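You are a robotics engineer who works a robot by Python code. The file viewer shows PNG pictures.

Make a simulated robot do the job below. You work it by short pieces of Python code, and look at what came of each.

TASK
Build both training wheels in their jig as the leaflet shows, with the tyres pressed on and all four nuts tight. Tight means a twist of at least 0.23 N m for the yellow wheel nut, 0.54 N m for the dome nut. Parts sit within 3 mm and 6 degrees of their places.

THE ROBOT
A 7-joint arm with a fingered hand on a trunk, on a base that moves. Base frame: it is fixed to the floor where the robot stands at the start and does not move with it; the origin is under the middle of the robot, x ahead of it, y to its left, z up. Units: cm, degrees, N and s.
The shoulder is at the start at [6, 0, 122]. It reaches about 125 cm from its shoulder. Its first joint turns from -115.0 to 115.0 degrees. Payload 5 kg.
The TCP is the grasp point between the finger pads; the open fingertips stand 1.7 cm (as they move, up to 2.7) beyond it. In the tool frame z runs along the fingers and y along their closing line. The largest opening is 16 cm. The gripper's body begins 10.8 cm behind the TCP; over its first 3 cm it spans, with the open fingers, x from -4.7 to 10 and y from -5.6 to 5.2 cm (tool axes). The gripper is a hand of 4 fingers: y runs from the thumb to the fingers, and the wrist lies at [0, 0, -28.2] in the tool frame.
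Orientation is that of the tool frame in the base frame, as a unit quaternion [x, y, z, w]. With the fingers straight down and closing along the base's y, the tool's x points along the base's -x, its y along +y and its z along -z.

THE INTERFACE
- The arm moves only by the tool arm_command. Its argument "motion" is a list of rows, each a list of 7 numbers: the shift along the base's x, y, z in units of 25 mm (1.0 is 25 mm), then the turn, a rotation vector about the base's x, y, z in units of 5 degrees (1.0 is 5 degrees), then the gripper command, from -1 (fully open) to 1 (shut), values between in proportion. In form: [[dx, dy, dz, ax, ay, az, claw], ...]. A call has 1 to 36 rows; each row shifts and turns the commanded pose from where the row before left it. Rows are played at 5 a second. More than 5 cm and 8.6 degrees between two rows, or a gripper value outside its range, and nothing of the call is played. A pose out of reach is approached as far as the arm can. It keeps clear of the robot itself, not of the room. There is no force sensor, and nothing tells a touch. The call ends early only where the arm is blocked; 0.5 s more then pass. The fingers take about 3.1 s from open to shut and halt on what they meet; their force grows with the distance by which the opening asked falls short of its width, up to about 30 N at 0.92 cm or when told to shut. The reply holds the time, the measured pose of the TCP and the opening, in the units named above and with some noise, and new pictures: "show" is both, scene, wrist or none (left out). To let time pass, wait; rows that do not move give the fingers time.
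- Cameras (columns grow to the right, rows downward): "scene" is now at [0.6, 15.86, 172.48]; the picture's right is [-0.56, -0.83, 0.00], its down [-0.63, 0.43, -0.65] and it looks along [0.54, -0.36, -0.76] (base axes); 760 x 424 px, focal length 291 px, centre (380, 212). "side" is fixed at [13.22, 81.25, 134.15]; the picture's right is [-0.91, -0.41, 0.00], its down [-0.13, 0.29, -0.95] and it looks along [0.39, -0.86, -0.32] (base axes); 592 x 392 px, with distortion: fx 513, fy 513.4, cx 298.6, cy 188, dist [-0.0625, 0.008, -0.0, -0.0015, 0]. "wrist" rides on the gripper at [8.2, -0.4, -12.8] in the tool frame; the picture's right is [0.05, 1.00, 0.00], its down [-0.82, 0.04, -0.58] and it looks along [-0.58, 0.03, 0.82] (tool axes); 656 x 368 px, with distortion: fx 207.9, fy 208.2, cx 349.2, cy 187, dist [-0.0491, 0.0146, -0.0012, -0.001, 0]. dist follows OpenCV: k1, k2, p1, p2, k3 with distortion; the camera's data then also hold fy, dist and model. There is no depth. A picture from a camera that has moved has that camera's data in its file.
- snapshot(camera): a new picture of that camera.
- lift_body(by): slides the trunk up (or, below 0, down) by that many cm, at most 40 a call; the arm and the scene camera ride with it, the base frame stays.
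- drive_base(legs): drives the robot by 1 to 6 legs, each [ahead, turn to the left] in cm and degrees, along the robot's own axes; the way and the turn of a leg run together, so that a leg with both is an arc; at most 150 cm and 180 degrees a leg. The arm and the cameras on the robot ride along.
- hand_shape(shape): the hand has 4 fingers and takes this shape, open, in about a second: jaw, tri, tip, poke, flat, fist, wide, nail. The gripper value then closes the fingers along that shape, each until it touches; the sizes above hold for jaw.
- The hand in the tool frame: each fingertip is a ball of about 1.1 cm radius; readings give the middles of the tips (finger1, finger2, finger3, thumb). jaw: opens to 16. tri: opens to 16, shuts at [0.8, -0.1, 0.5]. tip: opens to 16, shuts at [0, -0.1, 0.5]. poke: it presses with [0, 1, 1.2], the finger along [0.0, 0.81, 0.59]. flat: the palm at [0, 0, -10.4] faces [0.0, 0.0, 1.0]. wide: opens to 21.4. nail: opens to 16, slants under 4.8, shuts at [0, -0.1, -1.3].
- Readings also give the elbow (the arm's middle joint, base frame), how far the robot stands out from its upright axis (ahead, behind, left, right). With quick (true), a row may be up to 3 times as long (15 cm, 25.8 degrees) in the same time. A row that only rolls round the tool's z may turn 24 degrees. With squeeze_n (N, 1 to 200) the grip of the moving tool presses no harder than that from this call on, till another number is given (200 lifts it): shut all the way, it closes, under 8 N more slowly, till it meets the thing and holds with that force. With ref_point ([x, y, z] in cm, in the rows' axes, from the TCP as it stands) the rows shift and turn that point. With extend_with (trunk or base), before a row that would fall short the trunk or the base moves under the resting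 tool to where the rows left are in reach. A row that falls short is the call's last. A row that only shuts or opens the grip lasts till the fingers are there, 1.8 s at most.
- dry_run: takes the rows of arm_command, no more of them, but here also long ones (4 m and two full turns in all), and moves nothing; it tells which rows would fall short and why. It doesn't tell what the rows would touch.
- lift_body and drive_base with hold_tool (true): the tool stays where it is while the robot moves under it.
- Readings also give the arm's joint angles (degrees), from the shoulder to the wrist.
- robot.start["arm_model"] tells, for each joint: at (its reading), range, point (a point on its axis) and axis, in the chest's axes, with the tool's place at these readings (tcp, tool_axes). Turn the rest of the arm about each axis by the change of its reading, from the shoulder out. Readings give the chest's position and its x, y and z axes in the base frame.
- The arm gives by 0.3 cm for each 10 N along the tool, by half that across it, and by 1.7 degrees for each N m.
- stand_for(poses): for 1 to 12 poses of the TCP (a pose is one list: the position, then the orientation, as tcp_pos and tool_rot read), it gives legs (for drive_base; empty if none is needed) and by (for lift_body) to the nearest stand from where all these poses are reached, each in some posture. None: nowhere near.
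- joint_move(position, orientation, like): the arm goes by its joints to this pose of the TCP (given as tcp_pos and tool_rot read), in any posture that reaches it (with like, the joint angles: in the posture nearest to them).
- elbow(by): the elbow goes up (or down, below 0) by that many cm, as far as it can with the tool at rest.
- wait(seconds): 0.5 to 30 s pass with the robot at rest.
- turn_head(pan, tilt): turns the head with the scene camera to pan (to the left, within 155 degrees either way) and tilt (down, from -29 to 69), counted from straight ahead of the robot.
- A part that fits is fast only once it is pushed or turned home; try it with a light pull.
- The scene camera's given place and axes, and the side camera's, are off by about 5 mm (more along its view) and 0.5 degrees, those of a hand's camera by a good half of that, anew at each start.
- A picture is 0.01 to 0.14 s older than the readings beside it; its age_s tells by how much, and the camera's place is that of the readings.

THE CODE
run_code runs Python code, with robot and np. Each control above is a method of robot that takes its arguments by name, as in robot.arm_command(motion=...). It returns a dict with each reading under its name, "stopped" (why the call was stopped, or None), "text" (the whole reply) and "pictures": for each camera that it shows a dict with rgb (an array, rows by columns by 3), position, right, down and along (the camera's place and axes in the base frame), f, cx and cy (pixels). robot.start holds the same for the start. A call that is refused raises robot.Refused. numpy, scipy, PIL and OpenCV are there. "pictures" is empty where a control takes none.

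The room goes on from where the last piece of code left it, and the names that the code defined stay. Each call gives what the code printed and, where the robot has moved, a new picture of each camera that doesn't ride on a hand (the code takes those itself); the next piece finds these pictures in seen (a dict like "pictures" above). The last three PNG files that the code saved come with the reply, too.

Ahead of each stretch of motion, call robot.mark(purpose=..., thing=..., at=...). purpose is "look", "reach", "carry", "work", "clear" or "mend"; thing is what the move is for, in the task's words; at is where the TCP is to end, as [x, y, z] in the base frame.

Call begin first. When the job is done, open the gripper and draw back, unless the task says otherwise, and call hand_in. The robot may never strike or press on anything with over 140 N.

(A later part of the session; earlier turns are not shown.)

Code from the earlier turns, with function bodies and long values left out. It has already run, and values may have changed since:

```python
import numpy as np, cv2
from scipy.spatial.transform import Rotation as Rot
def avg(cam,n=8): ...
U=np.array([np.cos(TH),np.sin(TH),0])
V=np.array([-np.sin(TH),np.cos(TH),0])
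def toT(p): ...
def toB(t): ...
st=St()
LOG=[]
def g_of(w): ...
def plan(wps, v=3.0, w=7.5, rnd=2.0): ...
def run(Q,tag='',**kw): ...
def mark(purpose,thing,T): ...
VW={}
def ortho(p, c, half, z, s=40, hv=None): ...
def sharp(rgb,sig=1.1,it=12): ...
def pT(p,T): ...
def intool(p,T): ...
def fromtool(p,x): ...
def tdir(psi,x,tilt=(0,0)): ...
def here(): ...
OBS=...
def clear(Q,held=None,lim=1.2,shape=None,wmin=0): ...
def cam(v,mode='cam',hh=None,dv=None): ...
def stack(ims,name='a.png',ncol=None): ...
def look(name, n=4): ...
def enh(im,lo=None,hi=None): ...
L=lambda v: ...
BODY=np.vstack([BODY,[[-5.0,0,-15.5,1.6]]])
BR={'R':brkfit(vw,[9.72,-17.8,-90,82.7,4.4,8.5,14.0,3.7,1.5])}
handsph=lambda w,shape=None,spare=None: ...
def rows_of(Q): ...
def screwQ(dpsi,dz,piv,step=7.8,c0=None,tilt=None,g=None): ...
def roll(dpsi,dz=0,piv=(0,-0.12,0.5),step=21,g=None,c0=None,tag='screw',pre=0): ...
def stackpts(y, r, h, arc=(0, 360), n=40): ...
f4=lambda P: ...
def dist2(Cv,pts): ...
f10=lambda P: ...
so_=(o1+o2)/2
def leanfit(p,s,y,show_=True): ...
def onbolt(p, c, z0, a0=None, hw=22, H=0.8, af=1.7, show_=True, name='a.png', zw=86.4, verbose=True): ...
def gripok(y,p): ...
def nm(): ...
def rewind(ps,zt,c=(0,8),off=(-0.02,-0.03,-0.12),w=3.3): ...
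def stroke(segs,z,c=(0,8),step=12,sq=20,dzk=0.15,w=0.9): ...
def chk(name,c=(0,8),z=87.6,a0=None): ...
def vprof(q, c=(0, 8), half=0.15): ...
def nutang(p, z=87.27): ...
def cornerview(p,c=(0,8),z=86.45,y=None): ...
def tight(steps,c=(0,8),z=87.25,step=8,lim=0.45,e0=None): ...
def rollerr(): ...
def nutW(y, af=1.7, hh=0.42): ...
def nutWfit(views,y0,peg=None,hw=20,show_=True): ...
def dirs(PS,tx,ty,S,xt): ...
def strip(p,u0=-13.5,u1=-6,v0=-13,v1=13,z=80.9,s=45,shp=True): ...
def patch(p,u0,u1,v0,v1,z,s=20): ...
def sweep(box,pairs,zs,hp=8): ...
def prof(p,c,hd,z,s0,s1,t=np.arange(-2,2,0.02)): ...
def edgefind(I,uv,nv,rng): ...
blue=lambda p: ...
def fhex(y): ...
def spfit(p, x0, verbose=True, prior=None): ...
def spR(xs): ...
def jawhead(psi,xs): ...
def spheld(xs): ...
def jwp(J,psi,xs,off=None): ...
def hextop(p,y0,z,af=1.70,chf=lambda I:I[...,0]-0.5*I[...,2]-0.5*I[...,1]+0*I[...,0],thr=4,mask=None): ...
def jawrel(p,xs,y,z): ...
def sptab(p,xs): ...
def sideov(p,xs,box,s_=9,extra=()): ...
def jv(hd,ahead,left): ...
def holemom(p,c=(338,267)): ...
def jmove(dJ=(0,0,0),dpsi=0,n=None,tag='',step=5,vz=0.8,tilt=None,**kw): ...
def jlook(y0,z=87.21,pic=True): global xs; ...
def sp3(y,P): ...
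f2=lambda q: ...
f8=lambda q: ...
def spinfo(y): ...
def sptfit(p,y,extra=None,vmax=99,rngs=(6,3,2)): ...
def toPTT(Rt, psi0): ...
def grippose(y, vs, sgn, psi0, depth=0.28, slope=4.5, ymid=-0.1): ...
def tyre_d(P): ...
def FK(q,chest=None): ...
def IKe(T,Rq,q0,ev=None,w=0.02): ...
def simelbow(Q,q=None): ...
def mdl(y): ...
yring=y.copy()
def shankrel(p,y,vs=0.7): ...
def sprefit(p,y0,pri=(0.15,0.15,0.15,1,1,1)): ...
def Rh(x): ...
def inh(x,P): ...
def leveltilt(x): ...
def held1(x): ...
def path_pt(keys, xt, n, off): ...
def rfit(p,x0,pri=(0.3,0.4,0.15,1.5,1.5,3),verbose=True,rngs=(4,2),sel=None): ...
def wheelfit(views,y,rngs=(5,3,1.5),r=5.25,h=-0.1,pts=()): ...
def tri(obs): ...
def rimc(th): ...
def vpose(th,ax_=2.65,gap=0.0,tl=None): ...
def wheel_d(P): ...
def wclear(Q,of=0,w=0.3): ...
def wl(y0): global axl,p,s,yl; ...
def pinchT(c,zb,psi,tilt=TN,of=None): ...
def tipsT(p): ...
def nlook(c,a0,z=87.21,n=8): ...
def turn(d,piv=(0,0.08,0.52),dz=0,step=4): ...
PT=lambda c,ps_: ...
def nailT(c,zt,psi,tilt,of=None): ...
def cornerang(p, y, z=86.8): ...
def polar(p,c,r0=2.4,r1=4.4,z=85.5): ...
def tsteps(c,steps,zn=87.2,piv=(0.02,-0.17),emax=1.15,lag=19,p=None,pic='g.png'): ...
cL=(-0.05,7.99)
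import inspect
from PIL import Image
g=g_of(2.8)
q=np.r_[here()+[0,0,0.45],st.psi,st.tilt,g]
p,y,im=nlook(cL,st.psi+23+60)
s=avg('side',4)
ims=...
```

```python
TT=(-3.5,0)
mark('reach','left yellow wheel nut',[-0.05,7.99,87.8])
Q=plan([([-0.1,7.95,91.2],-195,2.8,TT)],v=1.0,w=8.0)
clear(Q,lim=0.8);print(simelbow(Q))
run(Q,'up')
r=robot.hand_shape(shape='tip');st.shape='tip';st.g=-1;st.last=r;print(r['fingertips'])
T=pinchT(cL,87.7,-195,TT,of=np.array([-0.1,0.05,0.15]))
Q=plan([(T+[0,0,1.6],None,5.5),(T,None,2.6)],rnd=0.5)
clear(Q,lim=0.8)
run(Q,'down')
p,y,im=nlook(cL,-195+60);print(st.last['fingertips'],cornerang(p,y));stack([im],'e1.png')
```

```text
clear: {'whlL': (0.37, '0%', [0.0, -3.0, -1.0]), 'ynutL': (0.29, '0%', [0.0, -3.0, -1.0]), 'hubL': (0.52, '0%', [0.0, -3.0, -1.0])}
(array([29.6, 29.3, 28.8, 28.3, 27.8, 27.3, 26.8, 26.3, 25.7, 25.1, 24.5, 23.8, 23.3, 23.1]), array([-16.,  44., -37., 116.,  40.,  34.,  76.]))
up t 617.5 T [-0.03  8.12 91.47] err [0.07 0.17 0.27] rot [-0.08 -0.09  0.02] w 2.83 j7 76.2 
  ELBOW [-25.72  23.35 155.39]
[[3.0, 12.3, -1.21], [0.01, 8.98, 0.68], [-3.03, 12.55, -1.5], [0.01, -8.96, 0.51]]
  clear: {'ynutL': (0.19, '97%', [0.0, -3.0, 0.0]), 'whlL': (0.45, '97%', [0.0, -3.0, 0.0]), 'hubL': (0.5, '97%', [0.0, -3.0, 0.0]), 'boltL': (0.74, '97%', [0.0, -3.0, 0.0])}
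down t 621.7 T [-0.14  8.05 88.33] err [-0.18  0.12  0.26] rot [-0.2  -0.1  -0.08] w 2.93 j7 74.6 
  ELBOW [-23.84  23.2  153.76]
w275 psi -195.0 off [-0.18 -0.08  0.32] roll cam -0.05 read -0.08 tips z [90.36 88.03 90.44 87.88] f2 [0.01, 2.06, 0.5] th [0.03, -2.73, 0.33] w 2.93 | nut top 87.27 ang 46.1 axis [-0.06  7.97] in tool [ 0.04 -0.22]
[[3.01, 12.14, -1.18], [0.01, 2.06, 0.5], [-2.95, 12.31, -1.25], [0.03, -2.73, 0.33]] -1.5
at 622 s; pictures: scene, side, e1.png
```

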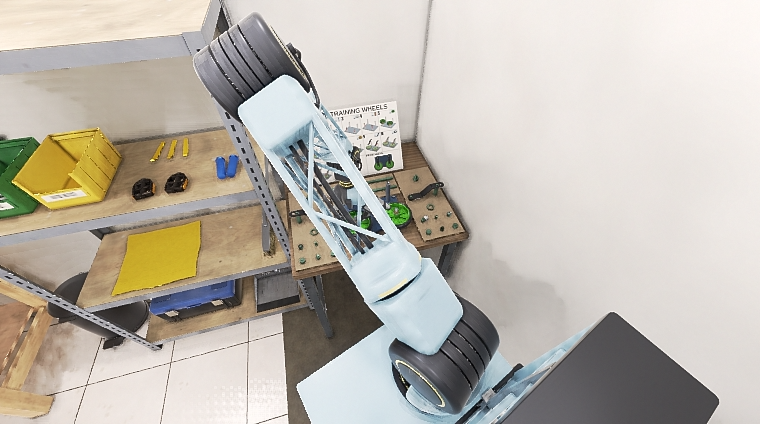

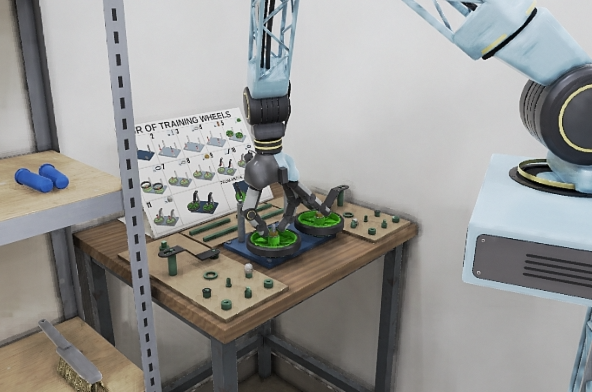

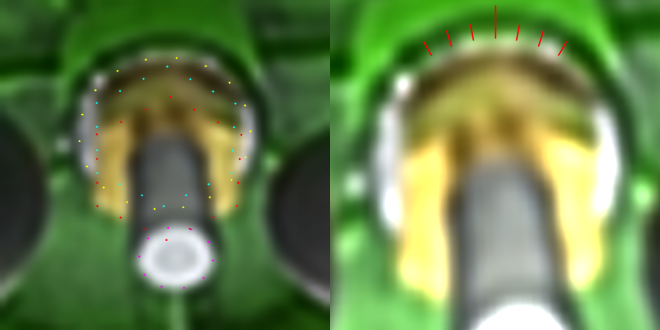

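```python
mark('work','left yellow wheel nut',[-0.05,7.99,87.75])
d=tdir(st.psi,(0.04,-0.1,0));T=here()+d;T[2]=87.42
g=g_of(1.95)
run(np.array([np.r_[(here()+T)/2,st.psi,TT,g_of(2.3)],np.r_[T,st.psi,TT,g],np.r_[T,st.psi,TT,g]]),'lower')
p,y,im0=nlook(cL,st.psi+60)
stack([im0],'e2.png')
```

```text
lower t 622.4 T [-0.13  8.1  87.63] err [-0.24  0.09  0.21] rot [-0.2  -0.1  -0.19] w 2.21 j7 74.4 
  ELBOW [-23.69  22.99 153.25]
w276 psi -195.0 off [-0.31 -0.15  0.27] roll cam -0.11 read -0.19 tips z [89.96 87.2  89.55 87.2 ] f2 [-0.04, 1.88, 0.62] th [-0.04, -2.34, 0.34] w 2.21 | nut top 87.28 ang 44.6 axis [-0.1   7.98] in tool [ 0.06 -0.17]
at 622 s; pictures: scene, side, e2.png
```

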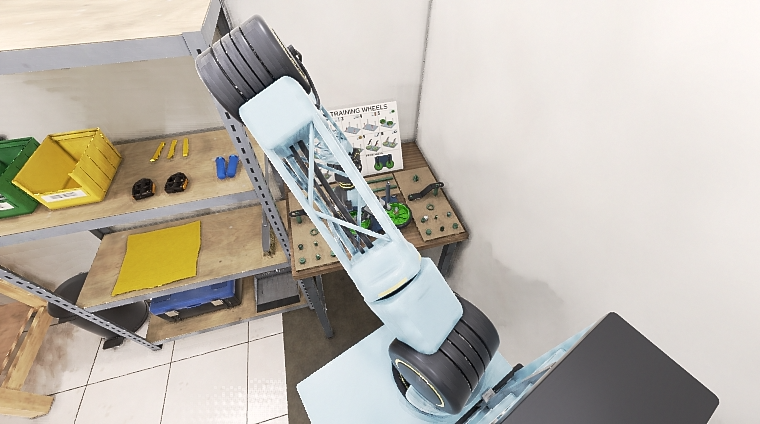

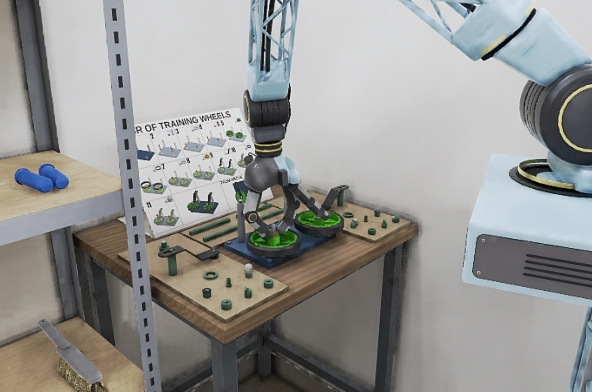

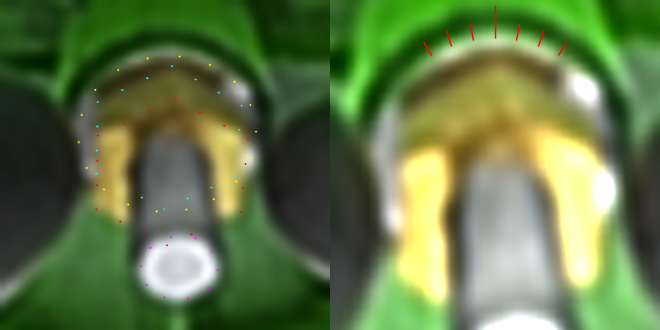

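```python
T=here()+[0.08,0.02,0]
run(np.array([np.r_[T,st.psi,TT,1.0]]*4),'shut',squeeze_n=200)
p,y,im0=nlook(cL,st.psi+60);print(st.last['fingertips'])
stack([im0],'e3.png')
```

```text
shut t 624.1 T [-0.15  7.98 88.14] err [-0.34 -0.05  0.72] rot [-0.66 -0.   -0.23] w 1.04 j7 75.1 
  ELBOW [-24.27  23.48 153.34]
w277 psi -195.0 off [-0.4  -0.22  0.74] roll cam -0.10 read -0.23 tips z [89.55 87.8  89.48 87.87] f2 [0.02, 0.8, 0.42] th [-0.02, -1.53, 0.18] w 1.04 | nut top 87.11 ang 50.0 axis [-0.08  8.02] in tool [ 0.07 -0.3 ]
[[2.96, 11.25, -0.56], [0.02, 0.8, 0.42], [-2.98, 11.23, -0.51], [-0.02, -1.53, 0.18]]
at 624 s; pictures: scene, side, e3.png
```

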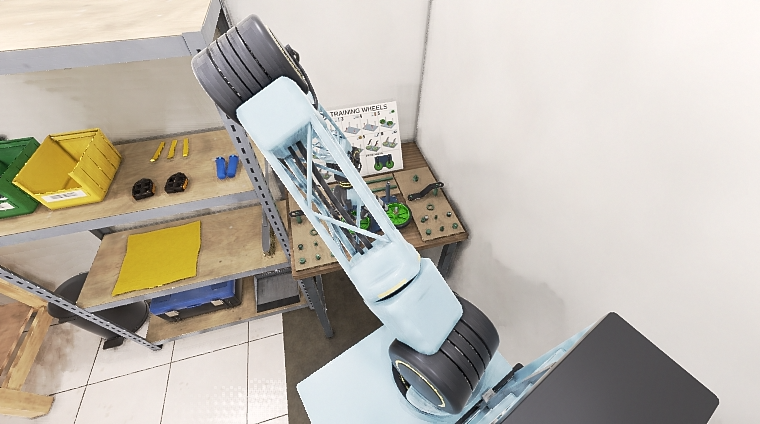

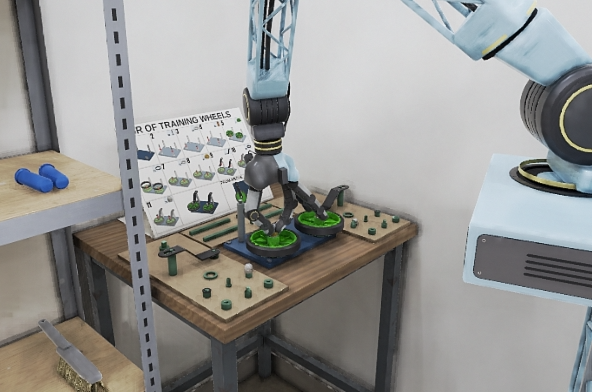

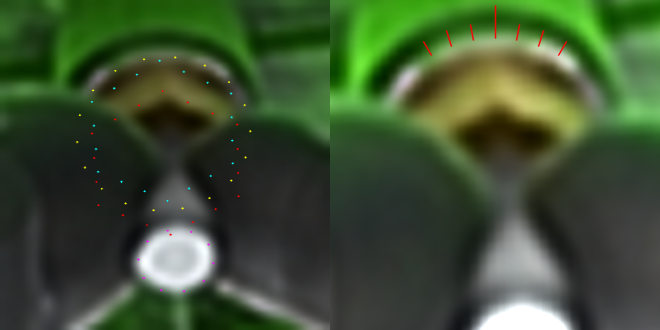

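```python
T=here()
run(np.array([np.r_[T+[0,0,-dz],st.psi,TT,1.0] for dz in(0.3,0.6,0.9)]),'press')
p,y,im0=nlook(cL,st.psi+60);print(st.last['fingertips'],cornerang(p,y))
stack([im0],'e4.png')
```

```text
press t 625.2 T [-0.05  7.91 88.24] err [-0.24 -0.12  1.72] rot [-1.01 -0.01 -0.22] w 1.13 j7 75.4 
  ELBOW [-23.73  23.76 153.04]
w278 psi -195.0 off [-0.37 -0.24  1.61] roll cam -0.22 read -0.22 tips z [88.44 87.85 88.47 87.83] f2 [-0.02, 0.87, 0.35] th [-0.02, -1.53, 0.18] w 1.13 | nut top 87.08 ang 46.6 axis [-0.08  8.  ] in tool [ 0.04 -0.3 ]
[[3.01, 9.42, 0.43], [-0.02, 0.87, 0.35], [-2.92, 9.71, 0.39], [-0.02, -1.53, 0.18]] 4.0
at 625 s; pictures: scene, side, e4.png
```

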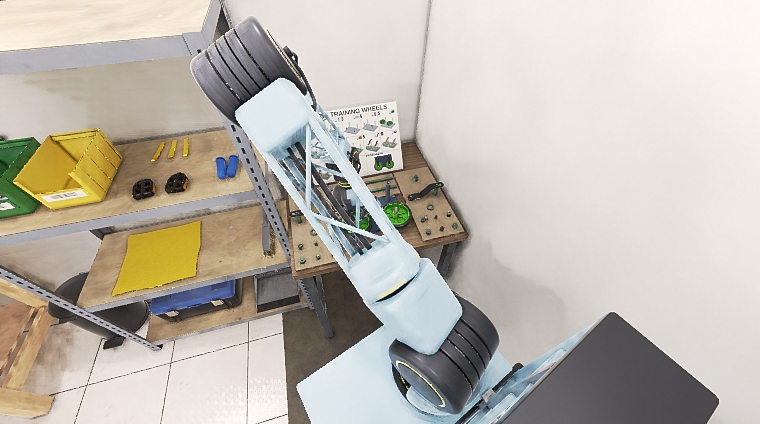

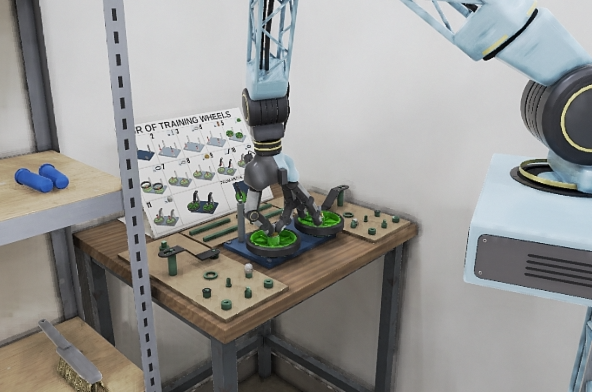

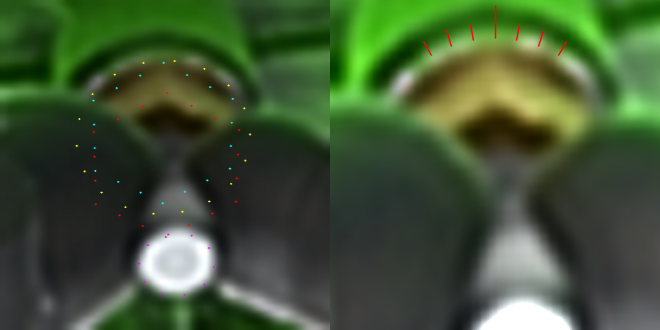

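```python
def tsteps2(c,steps,p,zn=87.2,piv=(0.03,-0.3),emax=1.6,zmax=2.3,pic='g.png',dzs=None,gain=0.6,step=3):
    ims=[]
    for i,d in enumerate(steps):
        x=intool(p,[c[0],c[1],zn]);err=np.array([c[0],c[1],zn])-fromtool(p,[piv[0],piv[1],x[2]]);err[2]=0;err*=gain
        if dzs is not None: err[2]=dzs[i]
        n=max(1,int(np.ceil(abs(d)/step)));pv3=(piv[0],piv[1],x[2]);c0=here()+tdir(st.psi,pv3,st.tilt)
        run(np.array([np.r_[c0+err*min(1,2*a)-tdir(st.psi+d*a,pv3,st.tilt),st.psi+d*a,st.tilt,st.g] for a in np.arange(1,n+1)/n]),'turn')
        p,y,im=nlook(c,st.psi+66,z=zn);ims.append(im[:,330:]);ca=cornerang(p,y);e=np.degrees((p['R']*st.R.inv()).as_rotvec())[2];print('      corner ahead of hand %.1f -> nut %.1f'%(ca,(st.psi+ca)%60),'spare',st.last['fingertips'][0])
        if st.off[2]>zmax or abs(intool(p,[y[2],y[3],zn])[0])>0.3 or e>emax or np.hypot(y[2]-c[0],y[3]-c[1])>0.25: break
    stack(ims,pic,min(4,len(ims)));return p,y
p,y=tsteps2(cL,[-6,-6,-6],p,pic='e5.png')
```

```text
turn t 626.0 T [ 0.04  7.85 88.12] err [-0.15 -0.18  1.6 ] rot [-1.29 -0.11  0.34] w 1.15 j7 80.1 
  ELBOW [-23.67  24.6  152.16]
w279 psi -201.0 off [-0.35 -0.28  1.59] roll cam 0.40 read 0.34 tips z [88.46 87.83 88.42 87.89] f2 [-0.02, 0.87, 0.35] th [-0.02, -1.35, 0.11] w 1.15 | nut top 87.08 ang 46.7 axis [-0.08  7.94] in tool [ 0.   -0.28]
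      corner ahead of hand 7.0 -> nut 46.0 spare [3.01, 9.42, 0.43]
turn t 626.6 T [-0.15  7.85 88.12] err [-0.31 -0.21  1.6 ] rot [-0.78 -0.02  0.71] w 1.16 j7 84.2 
  ELBOW [-23.89  24.63 152.32]
w280 psi -207.0 off [-0.35 -0.39  1.56] roll cam 0.72 read 0.71 tips z [88.37 87.82 88.34 87.87] f2 [0.01, 0.82, 0.33] th [-0.02, -1.35, 0.11] w 1.16 | nut top 87.11 ang 9.4 axis [-0.08  7.84] in tool [ 0.01 -0.26]
      corner ahead of hand 13.0 -> nut 46.0 spare [3.01, 9.42, 0.43]
turn t 627.4 T [-0.09  7.88 88.13] err [-0.23 -0.27  1.61] rot [-1.07  0.13  0.81] w 1.18 j7 89.5 
  ELBOW [-23.81  25.6  152.06]
w281 psi -213.0 off [-0.25 -0.39  1.6 ] roll cam 0.73 read 0.81 tips z [88.44 87.84 88.41 87.9 ] f2 [0.01, 0.85, 0.35] th [-0.02, -1.35, 0.11] w 1.18 | nut top 87.06 ang 29.5 axis [-0.09  7.95] in tool [-0.09 -0.25]
      corner ahead of hand 19.5 -> nut 46.5 spare [3.01, 9.42, 0.43]
at 627 s; pictures: scene, side, e5.png
```

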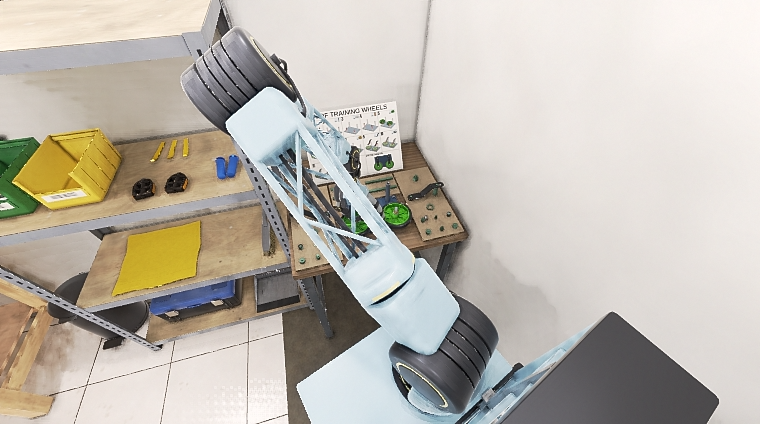

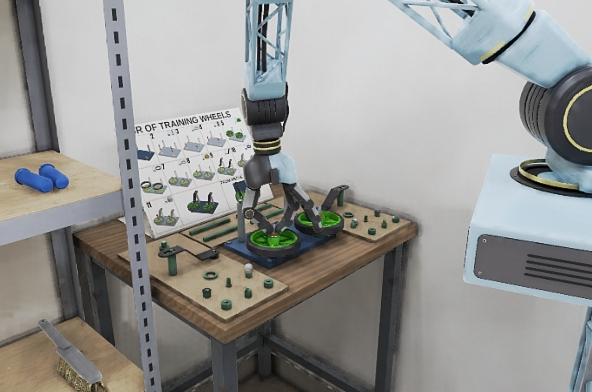

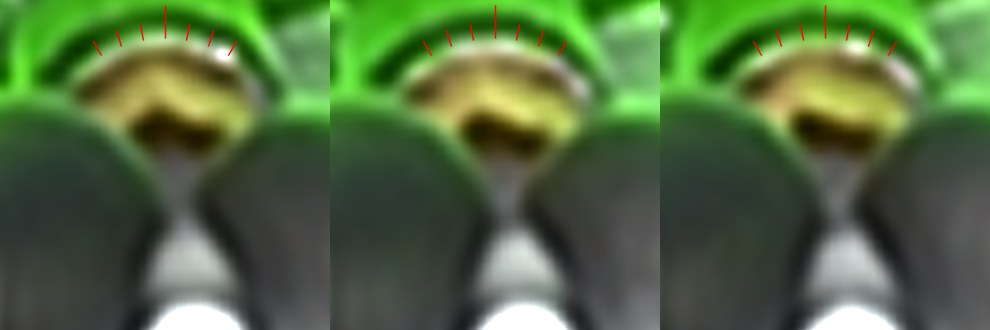

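```python
p,y=tsteps2(cL,[-6,-6,-6,-6],p,piv=(0.0,-0.25),dzs=[-0.45,-0.45,0,0],zmax=3.0,pic='e6.png',gain=0.8)
```

```text
turn t 628.0 T [ 0.07  7.88 88.04] err [-0.03 -0.35  1.97] rot [-0.5  -0.09  0.5 ] w 1.38 j7 94.1 
  ELBOW [-23.56  25.73 151.53]
w282 psi -219.0 off [-0.14 -0.42  1.99] roll cam 0.56 read 0.50 tips z [88.3  87.84 88.26 88.06] f2 [0.01, 0.83, 0.28] th [0.06, -1.21, -0.08] w 1.38 | nut top 87.00 ang 53.8 axis [-0.09  7.99] in tool [-0.15 -0.17]
      corner ahead of hand 19.5 -> nut 40.5 spare [3.01, 9.42, 0.43]
turn t 628.8 T [ 0.14  7.82 87.99] err [ 0.16 -0.45  2.37] rot [-0.75 -0.17  0.39] w 1.42 j7 99.2 
  ELBOW [-23.72  26.19 151.16]
w283 psi -225.0 off [ 0.01 -0.5   2.43] roll cam 0.53 read 0.39 tips z [88.31 87.86 88.24 88.05] f2 [0.0, 0.91, 0.26] th [0.06, -1.21, -0.08] w 1.42 | nut top 86.87 ang 47.5 axis [-0.12  7.99] in tool [-0.24 -0.15]
code289:6: RuntimeWarning: invalid value encountered in divide
  A=cv2.remap(Y,uv[...,0],uv[...,1],cv2.INTER_CUBIC);g=-np.gradient(cv2.GaussianBlur(A,(0,0),1),axis=1);w=np.clip(g-0.5*g.max(1,keepdims=True),0,None);r=(w*rs).sum(1)/w.sum(1)
      corner ahead of hand -30.0 -> nut 45.0 spare [3.01, 9.42, 0.43]
turn t 629.6 T [ 0.01  7.79 87.94] err [ 0.19 -0.57  2.32] rot [-0.94 -0.    0.51] w 1.43 j7 104.5 
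  ELBOW [-23.29  26.85 150.62]
w284 psi -231.0 off [ 0.18 -0.69  2.47] roll cam 0.54 read 0.51 tips z [88.37 87.89 88.3  88.12] f2 [0.0, 0.91, 0.26] th [0.04, -1.11, -0.11] w 1.43 | nut top 86.84 ang 2.8 axis [-0.14  8.02] in tool [-0.37 -0.17]
      corner ahead of hand -30.0 -> nut 39.0 spare [3.01, 9.42, 0.43]
at 630 s; pictures: scene, side, e6.png
```

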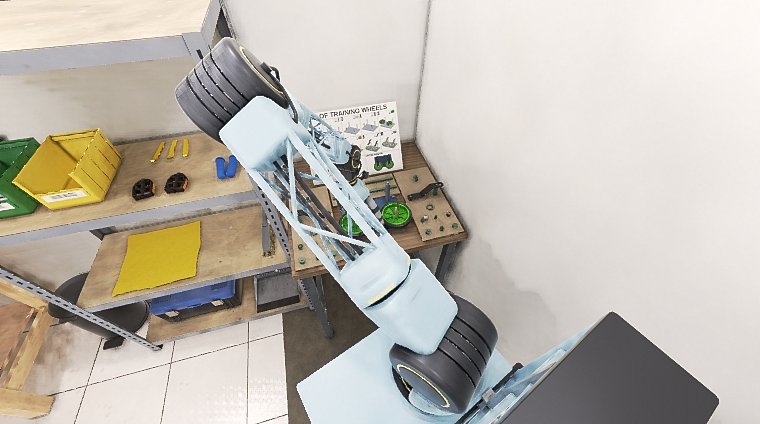

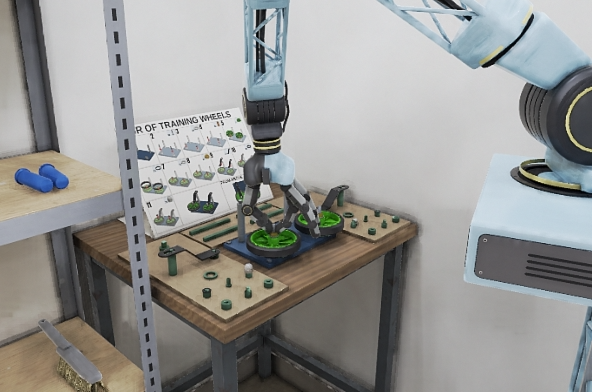

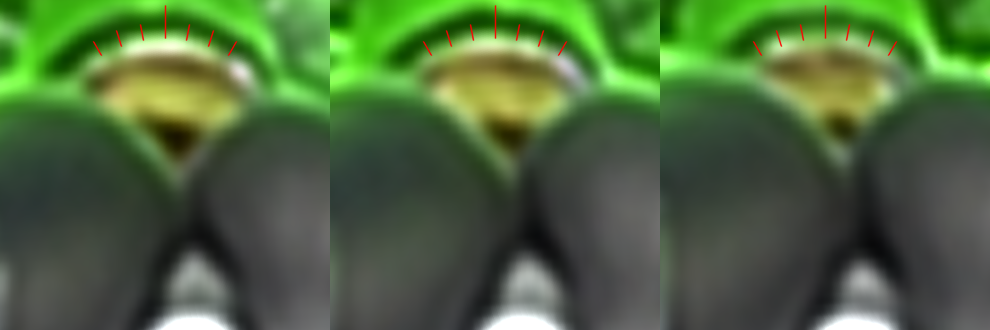

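```python
T0=here();T=pinchT(cL,87.9,st.psi,TT,of=np.array([-0.2,-0.1,0.27]))+tdir(st.psi,(0,0.15,0));print(T0,T)
mark('clear','left yellow wheel nut',T)
g=g_of(3.0)
run(np.array([np.r_[T0+(T-T0)*a,st.psi,TT,g] for a in(0.4,0.75,1,1,1)]),'release')
p,y,im=nlook(cL,46)
s=avg('side',4)
yw,ax=wheelfit([(p,np.zeros(2),0.7,3,1.5),(s,so_,1.5,10,0.6)],[0,8,85.85,0,0]);print(cornerang(p,y))
stack([im],'e7.png')
```

```text
[-0.18  8.36 85.62] [ 0.02  7.98 88.15]
release t 630.9 T [-0.1   7.97 88.63] err [-0.12 -0.01  0.48] rot [ 0.03  0.06 -0.12] w 3.02 j7 103.9 
  ELBOW [-24.03  26.66 151.14]
w285 psi -231.0 off [-0.23 -0.14  0.43] roll cam -0.08 read -0.12 tips z [90.59 88.03 90.89 88.01] f2 [0.01, 2.58, 0.72] th [0.01, -2.81, 0.4] w 3.02 | nut top 87.27 ang 43.3 axis [-0.08  8.  ] in tool [-0.04 -0.28]
  rim [ 0.01  8.   85.94 -0.96 -0.91] axis [-0.02  0.02  1.  ] lean 1.3 n [72, 74] 101 head bottom [ 0.06  7.95 82.59] nut mid [-0.01  8.02 86.91]
-1.5
at 631 s; pictures: scene, side, e7.png
```

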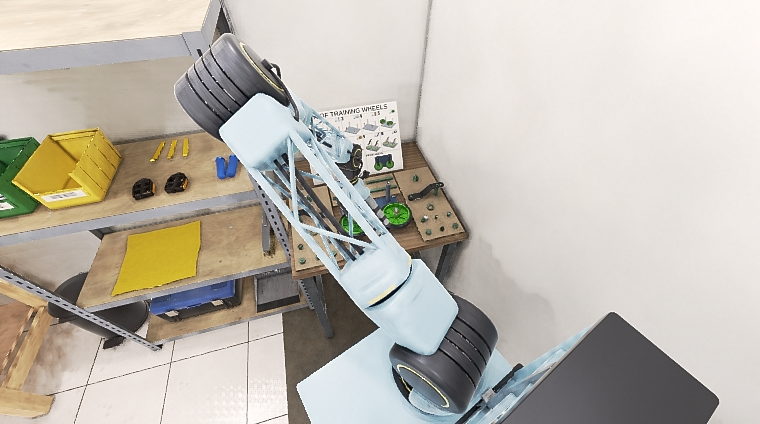

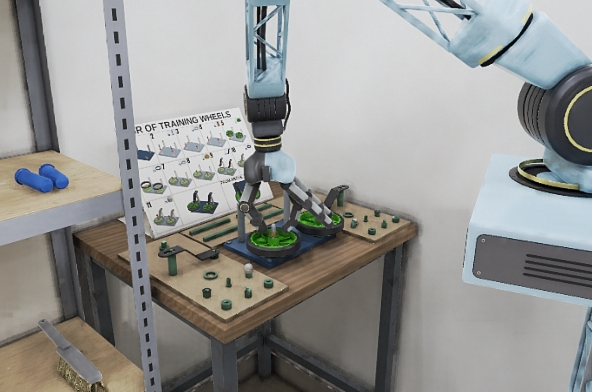

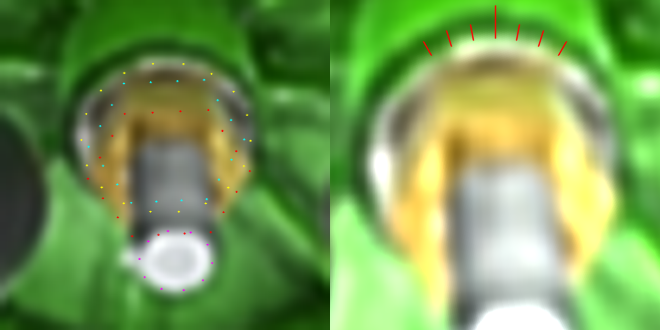

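```python
ks=['w213','w217','w240','w248','w255','w262','w274','w285']
ims=[cv2.resize(enh(VW[k]['rgb'],0,200),None,fx=1.3,fy=1.3,interpolation=cv2.INTER_CUBIC) for k in ks]
stack(ims,'f1.png',2)
sc=avg('scene',4);Image.fromarray(cv2.resize(enh(sc['rgb'],0,220),None,fx=2,fy=2,interpolation=cv2.INTER_CUBIC)).save('f2.png')
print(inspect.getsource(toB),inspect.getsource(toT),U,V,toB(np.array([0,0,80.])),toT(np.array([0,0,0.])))
```

```text
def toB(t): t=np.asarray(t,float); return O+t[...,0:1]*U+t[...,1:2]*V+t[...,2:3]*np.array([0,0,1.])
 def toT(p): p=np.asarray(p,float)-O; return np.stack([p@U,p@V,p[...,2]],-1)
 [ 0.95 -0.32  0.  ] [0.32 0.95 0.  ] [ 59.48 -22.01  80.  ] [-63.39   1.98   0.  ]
at 631 s; pictures: f1.png, f2.png
```

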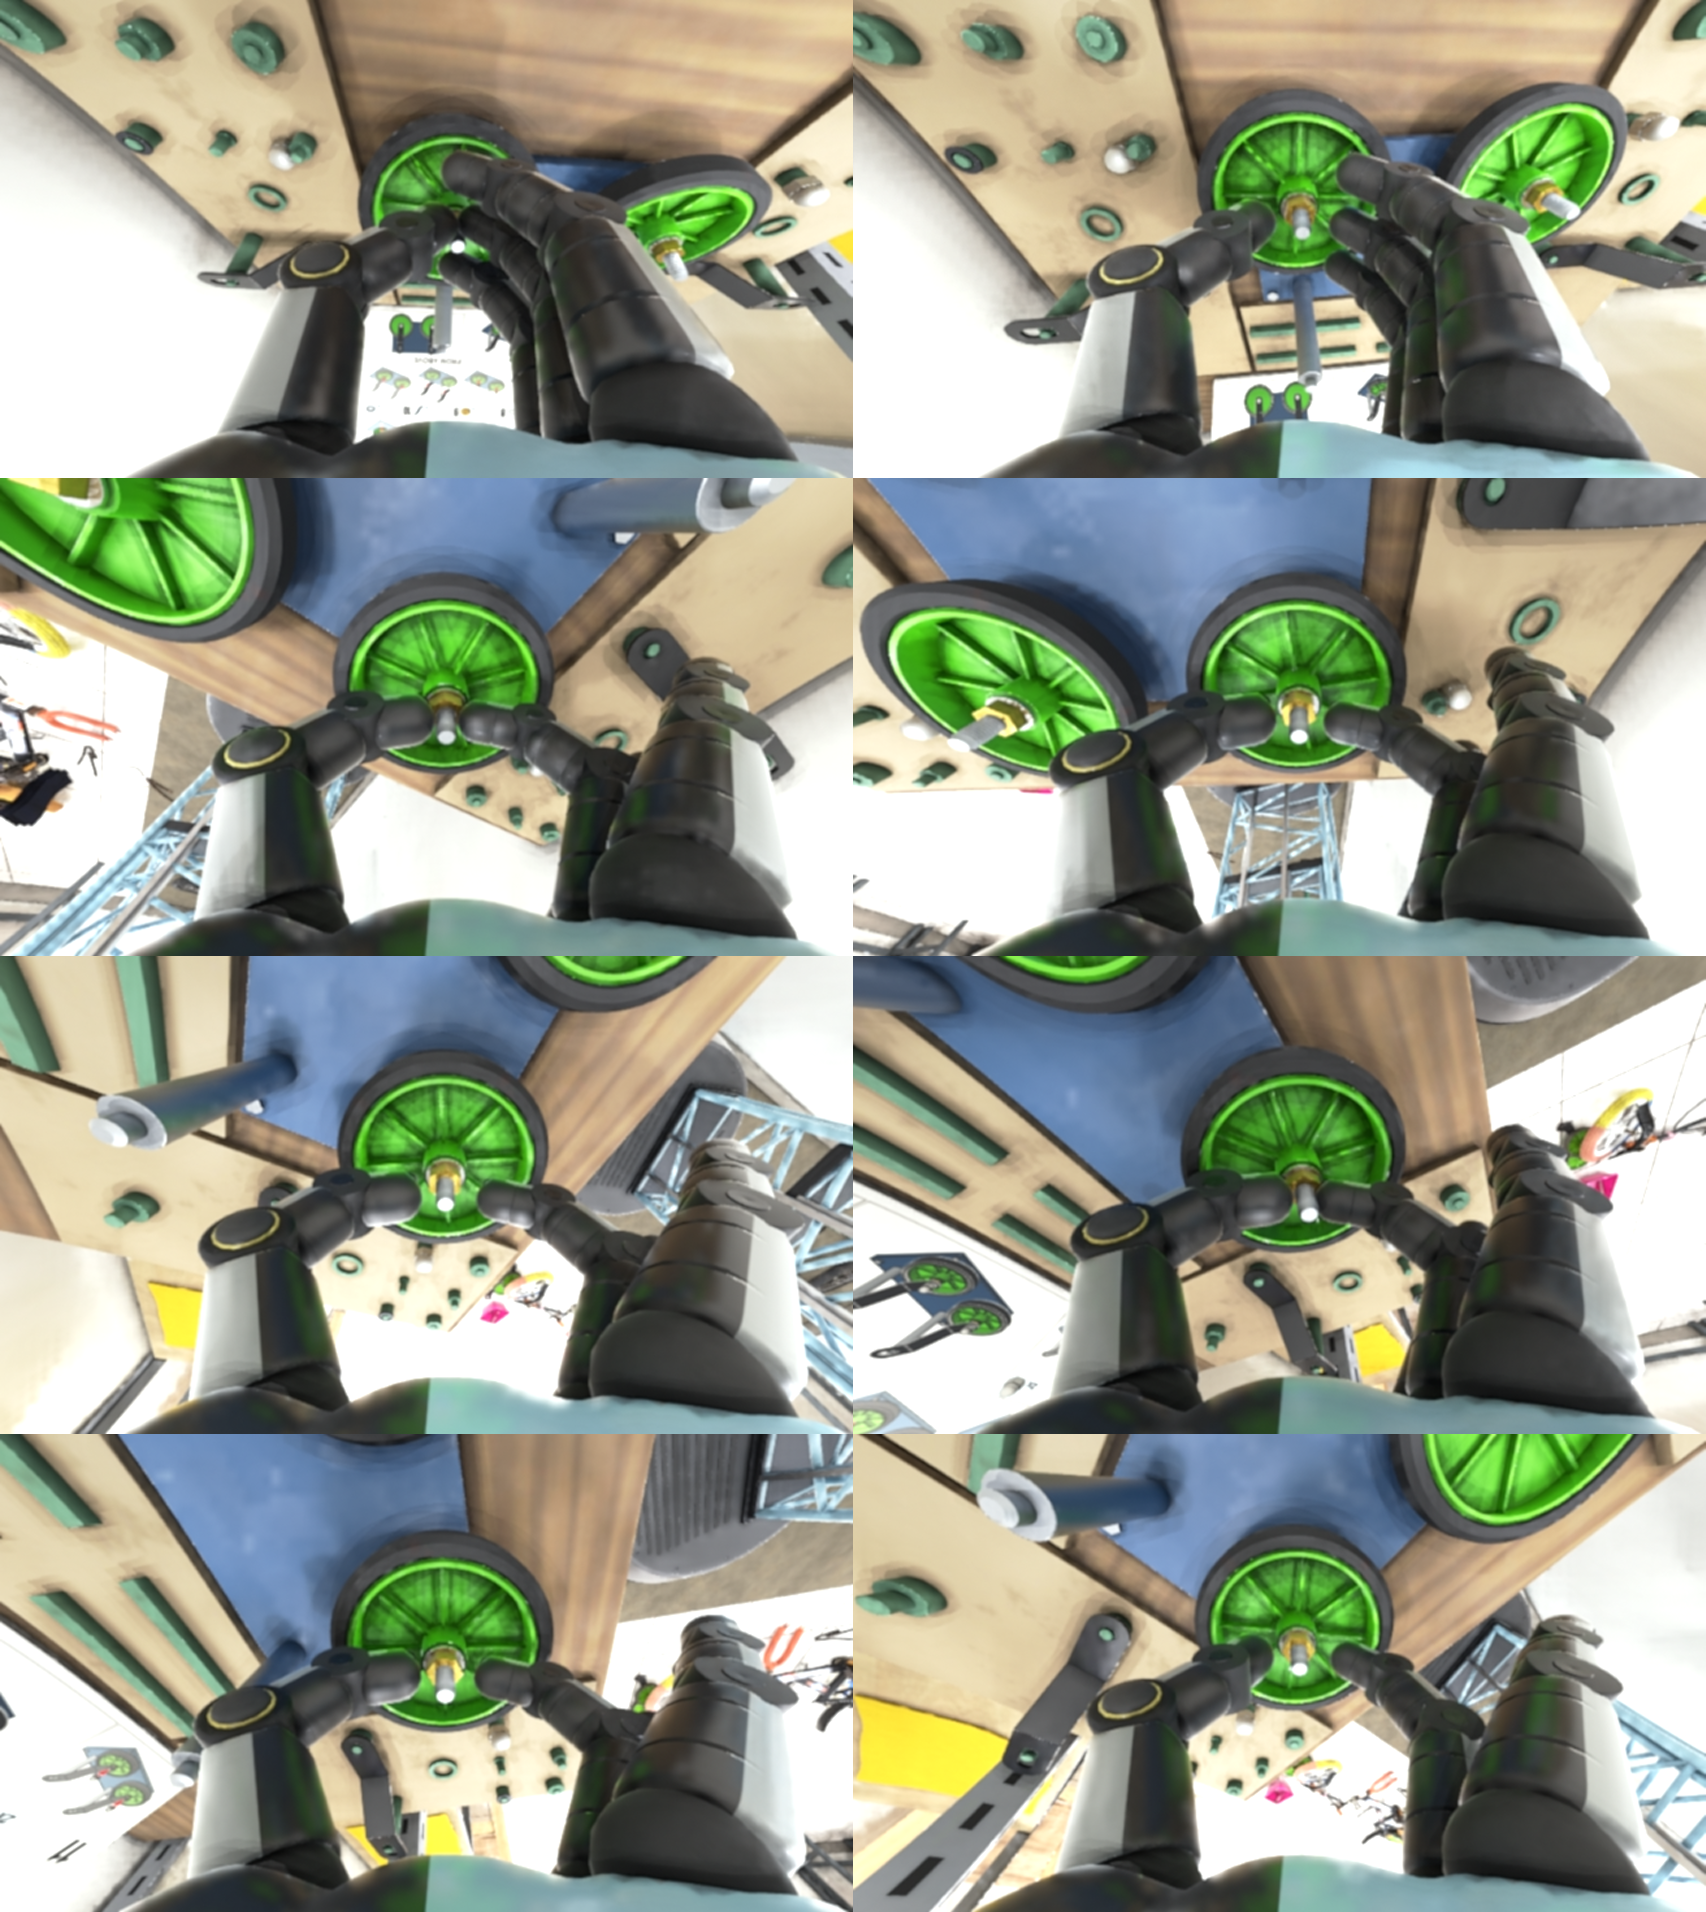

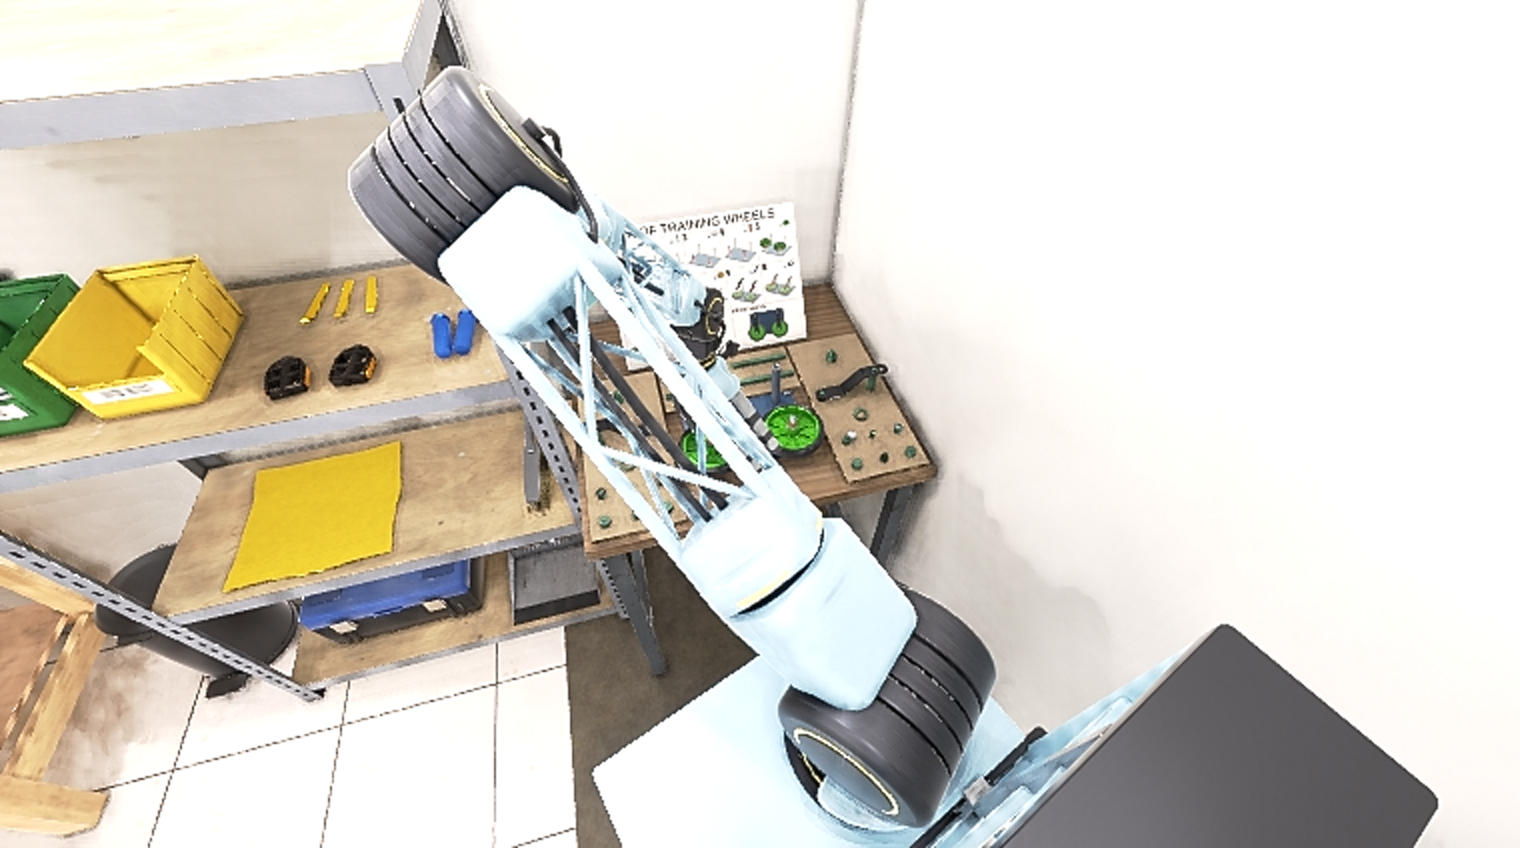

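```python
s=avg('side',12);Image.fromarray(cv2.resize(np.clip(sharp(s['rgb']),0,255).astype(np.uint8)[100:245,125:270],None,fx=7,fy=7,interpolation=cv2.INTER_CUBIC)).save('g1.png')
import os,glob
print(sorted(glob.glob('*.png')))
# wrist pictures that see the leaflet largest
best=[]
for k,q in VW.items():
    try:
        pp=cam(k);uv=pT(pp,np.array([[33,14,88.],[33,-14,88.],[31,0,83.],[36,0,100.]]));d=(toB(np.array([33,0,90.]))-pp['position'])
        if d@pp['along']>0 and (uv[:,0]>0).all() and (uv[:,0]<656).all() and (uv[:,1]>0).all() and (uv[:,1]<345).all(): best.append((round(np.linalg.norm(uv[0]-uv[1])),k))
    except Exception as e: pass
print(sorted(best)[-8:])
```

```text
['a.png', 'a1.png', 'a2.png', 'a3.png', 'b.png', 'b1.png', 'b2.png', 'c.png', 'c1.png', 'd.png', 'd1.png', 'd2.png', 'e.png', 'e1.png', 'e2.png', 'e3.png', 'e4.png', 'e5.png', 'e6.png', 'e7.png', 'f.png', 'f1.png', 'f2.png', 'g.png', 'g1.png', 'h.png', 'i.png']
[(85, 'w0'), (102, 'w207'), (106, 'w212'), (107, 'w208'), (125, 'w213')]
at 631 s; pictures: g1.png
```

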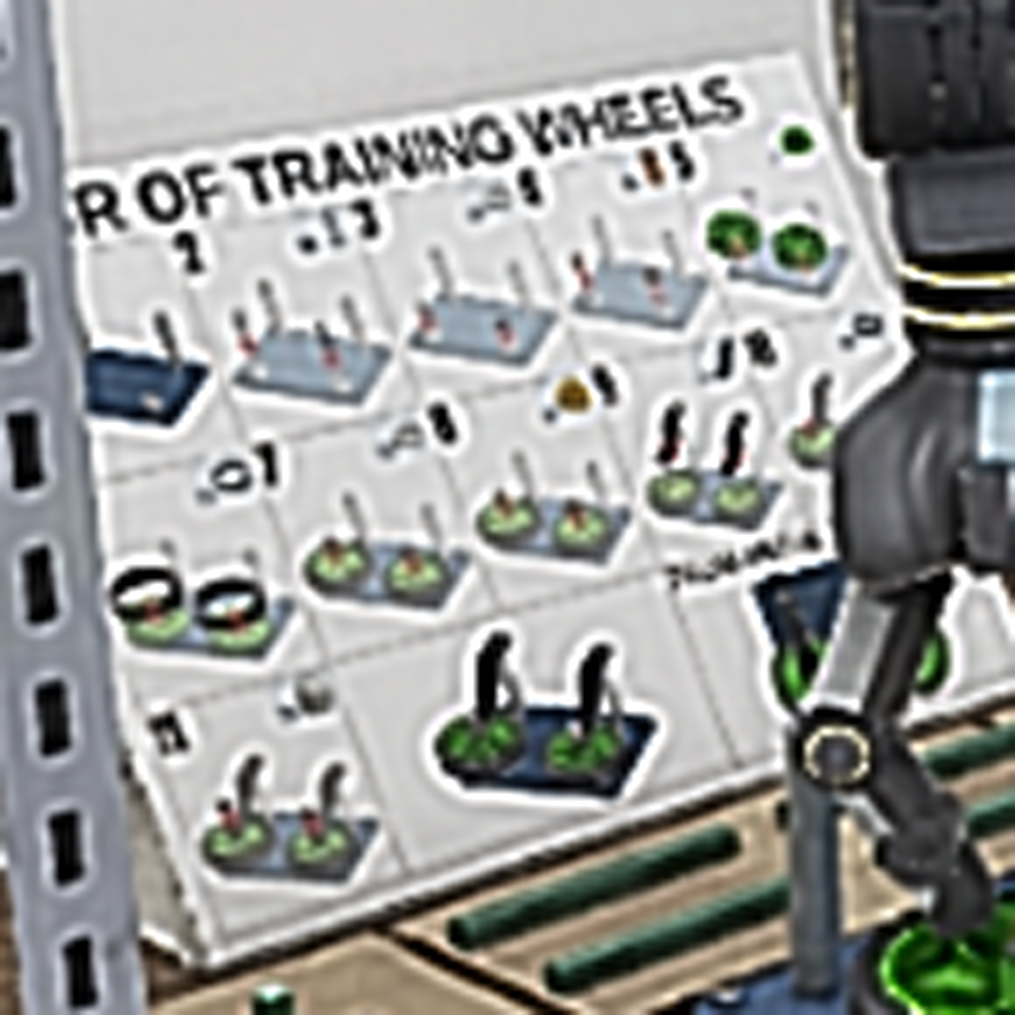

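```python
print(robot.start['arm_model']); print(BODY)
Q=plan([([0,8,93],-225,None,None),([-20,-12,100],-180,3.0,(0,12))],v=3.5,w=7.5,rnd=3)
print(len(Q));clear(Q);print(simelbow(Q));print(tdir(-180,(0,0,1),(0,12)))
print(robot.dry_run(motion=rows_of(Q))['text'])
```

```text
{'at': [86.33, 18.45, 38.35, 124.75, -17.03, 41.93, -126.62], 'range': [[-112.0, 112.0], [-18.0, 155.0], [-147.0, 147.0], [2.0, 147.0], [-164.0, 164.0], [-115.0, 115.0], [-172.0, 172.0]], 'point': [[5.99, 0.0, -9.99], [5.99, 0.0, 0.01], [6.3, -4.73, 14.21], [9.89, -18.8, 46.29], [19.51, -27.51, 38.06], [36.32, -39.96, 14.73], [36.31, -39.95, 7.73]], 'axis': [[0.0, 0.0, -1.0], [0.9979, 0.0641, 0.0], [0.0202, -0.3158, 0.9486], [0.7449, 0.6376, 0.1964], [0.5364, -0.3972, -0.7446], [0.596, 0.803, 0.001], [-0.0002, 0.0014, -1.0]], 'slides': [False, False, False, False, False, False, False], 'tcp': [36.31, -39.92, -13.44], 'tool_axes': [[-1.0, -0.0007, 0.0002], [-0.0007, 1.0, 0.0014], [-0.0002, 0.0014, -1.0]]}
[[ -2.3   -2.9  -15.     2.8 ]
 [ -2.3    2.9  -12.5    2.8 ]
 [ -2.3    2.9  -15.     2.8 ]
 [  2.3   -2.9  -12.5    2.8 ]
 [  2.3   -2.9  -15.     2.8 ]
 [  2.3    2.9  -12.5    2.8 ]
 [  2.3    2.9  -15.     2.8 ]
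 [  5.    -0.4  -14.     1.8 ]
 [  6.8   -0.4  -13.65   1.8 ]
 [  8.6   -0.4  -13.3    1.8 ]
 [  0.     0.   -18.     3.6 ]
 [  0.     0.   -21.     3.6 ]
 [  0.     0.   -24.     3.6 ]
 [  0.     0.   -28.2    5.  ]
 [ -5.     0.   -15.5    1.6 ]]
12
  clear: {'boltL': (0.99, '10%', [0.0, -3.0, 0.0]), 'whlL': (0.51, '0%', [0.0, -3.0, 0.0]), 'ynutL': (0.47, '0%', [0.0, -3.0, 0.0]), 'hubL': (0.73, '0%', [0.0, -3.0, 0.0])}
(array([26.5, 26.2, 24.8, 22.7, 20.1, 17. , 13.6,  9.9,  6.2,  2.9,  1. ,  0.2]), array([ 26.,  14., -20., 147.,  49.,  14.,  16.]))
[ 0.21  0.   -0.98]
every row is in reach
fingertips at the last pose, as now bent (base frame): [[35.3, -39.3, 102.1], [35.9, -29.4, 99.6], [29.6, -37.7, 101.1], [37.5, -24.3, 99.8]]
at 631 s; pictures: scene, side
```

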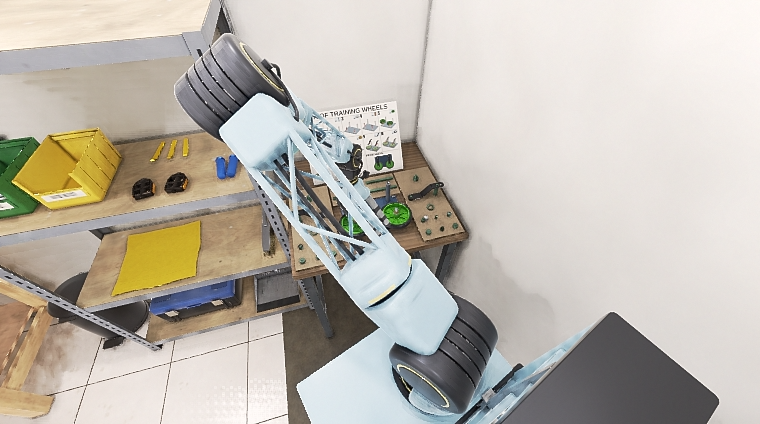

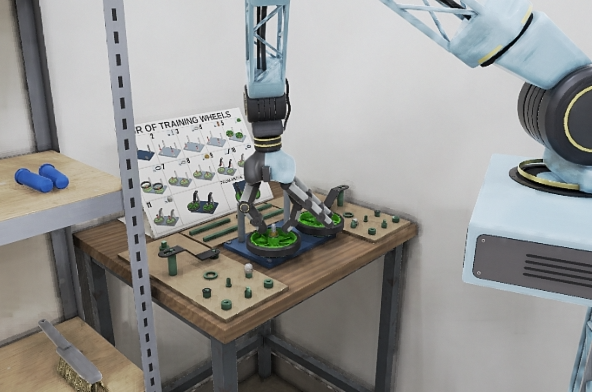

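```python
Q=plan([([-0.05,8,93],-215,None,None),([-20,-13,93],-115,3.0,(0,0))],v=3.5,w=8.2,rnd=2.5)
print(len(Q));clear(Q);print(simelbow(Q))
d=robot.dry_run(motion=rows_of(Q))['text'];print(d)
if 'every row' in d:
    mark('look','fallen spanner',[-20,-13,93]);run(Q,'look')
    p=look(nm(),8);Image.fromarray(cv2.resize(enh(sharp(p['rgb']),0,200),None,fx=2.4,fy=2.4,interpolation=cv2.INTER_CUBIC)).save('g2.png')
```

```text
17
  clear: {'boltL': (0.99, '7%', [0.0, -3.0, 0.0]), 'whlL': (0.51, '0%', [0.0, -3.0, 0.0]), 'ynutL': (0.47, '0%', [0.0, -3.0, 0.0]), 'hubL': (0.73, '0%', [0.0, -3.0, 0.0])}
(array([26.4, 26. , 25. , 23.3, 21.2, 19. , 16.6, 14.2, 11.7,  9.2,  6.8,  4.4,  2.2,  0. , -2. , -3.3, -4. ]), array([ 34.,  26.,  -9., 140.,  16.,  15., -15.]))
every row is in reach
fingertips at the last pose, as now bent (base frame): [[47.1, -34.0, 94.5], [38.1, -29.6, 92.6], [43.1, -38.5, 94.8], [34.1, -25.9, 92.9]]
look t 634.8 T [-19.94 -12.8   93.38] err [0.06 0.2  0.38] rot [-0.01 -0.16  0.29] w 2.95 j7 -15.5
at 635 s; pictures: scene, side, g2.png
```

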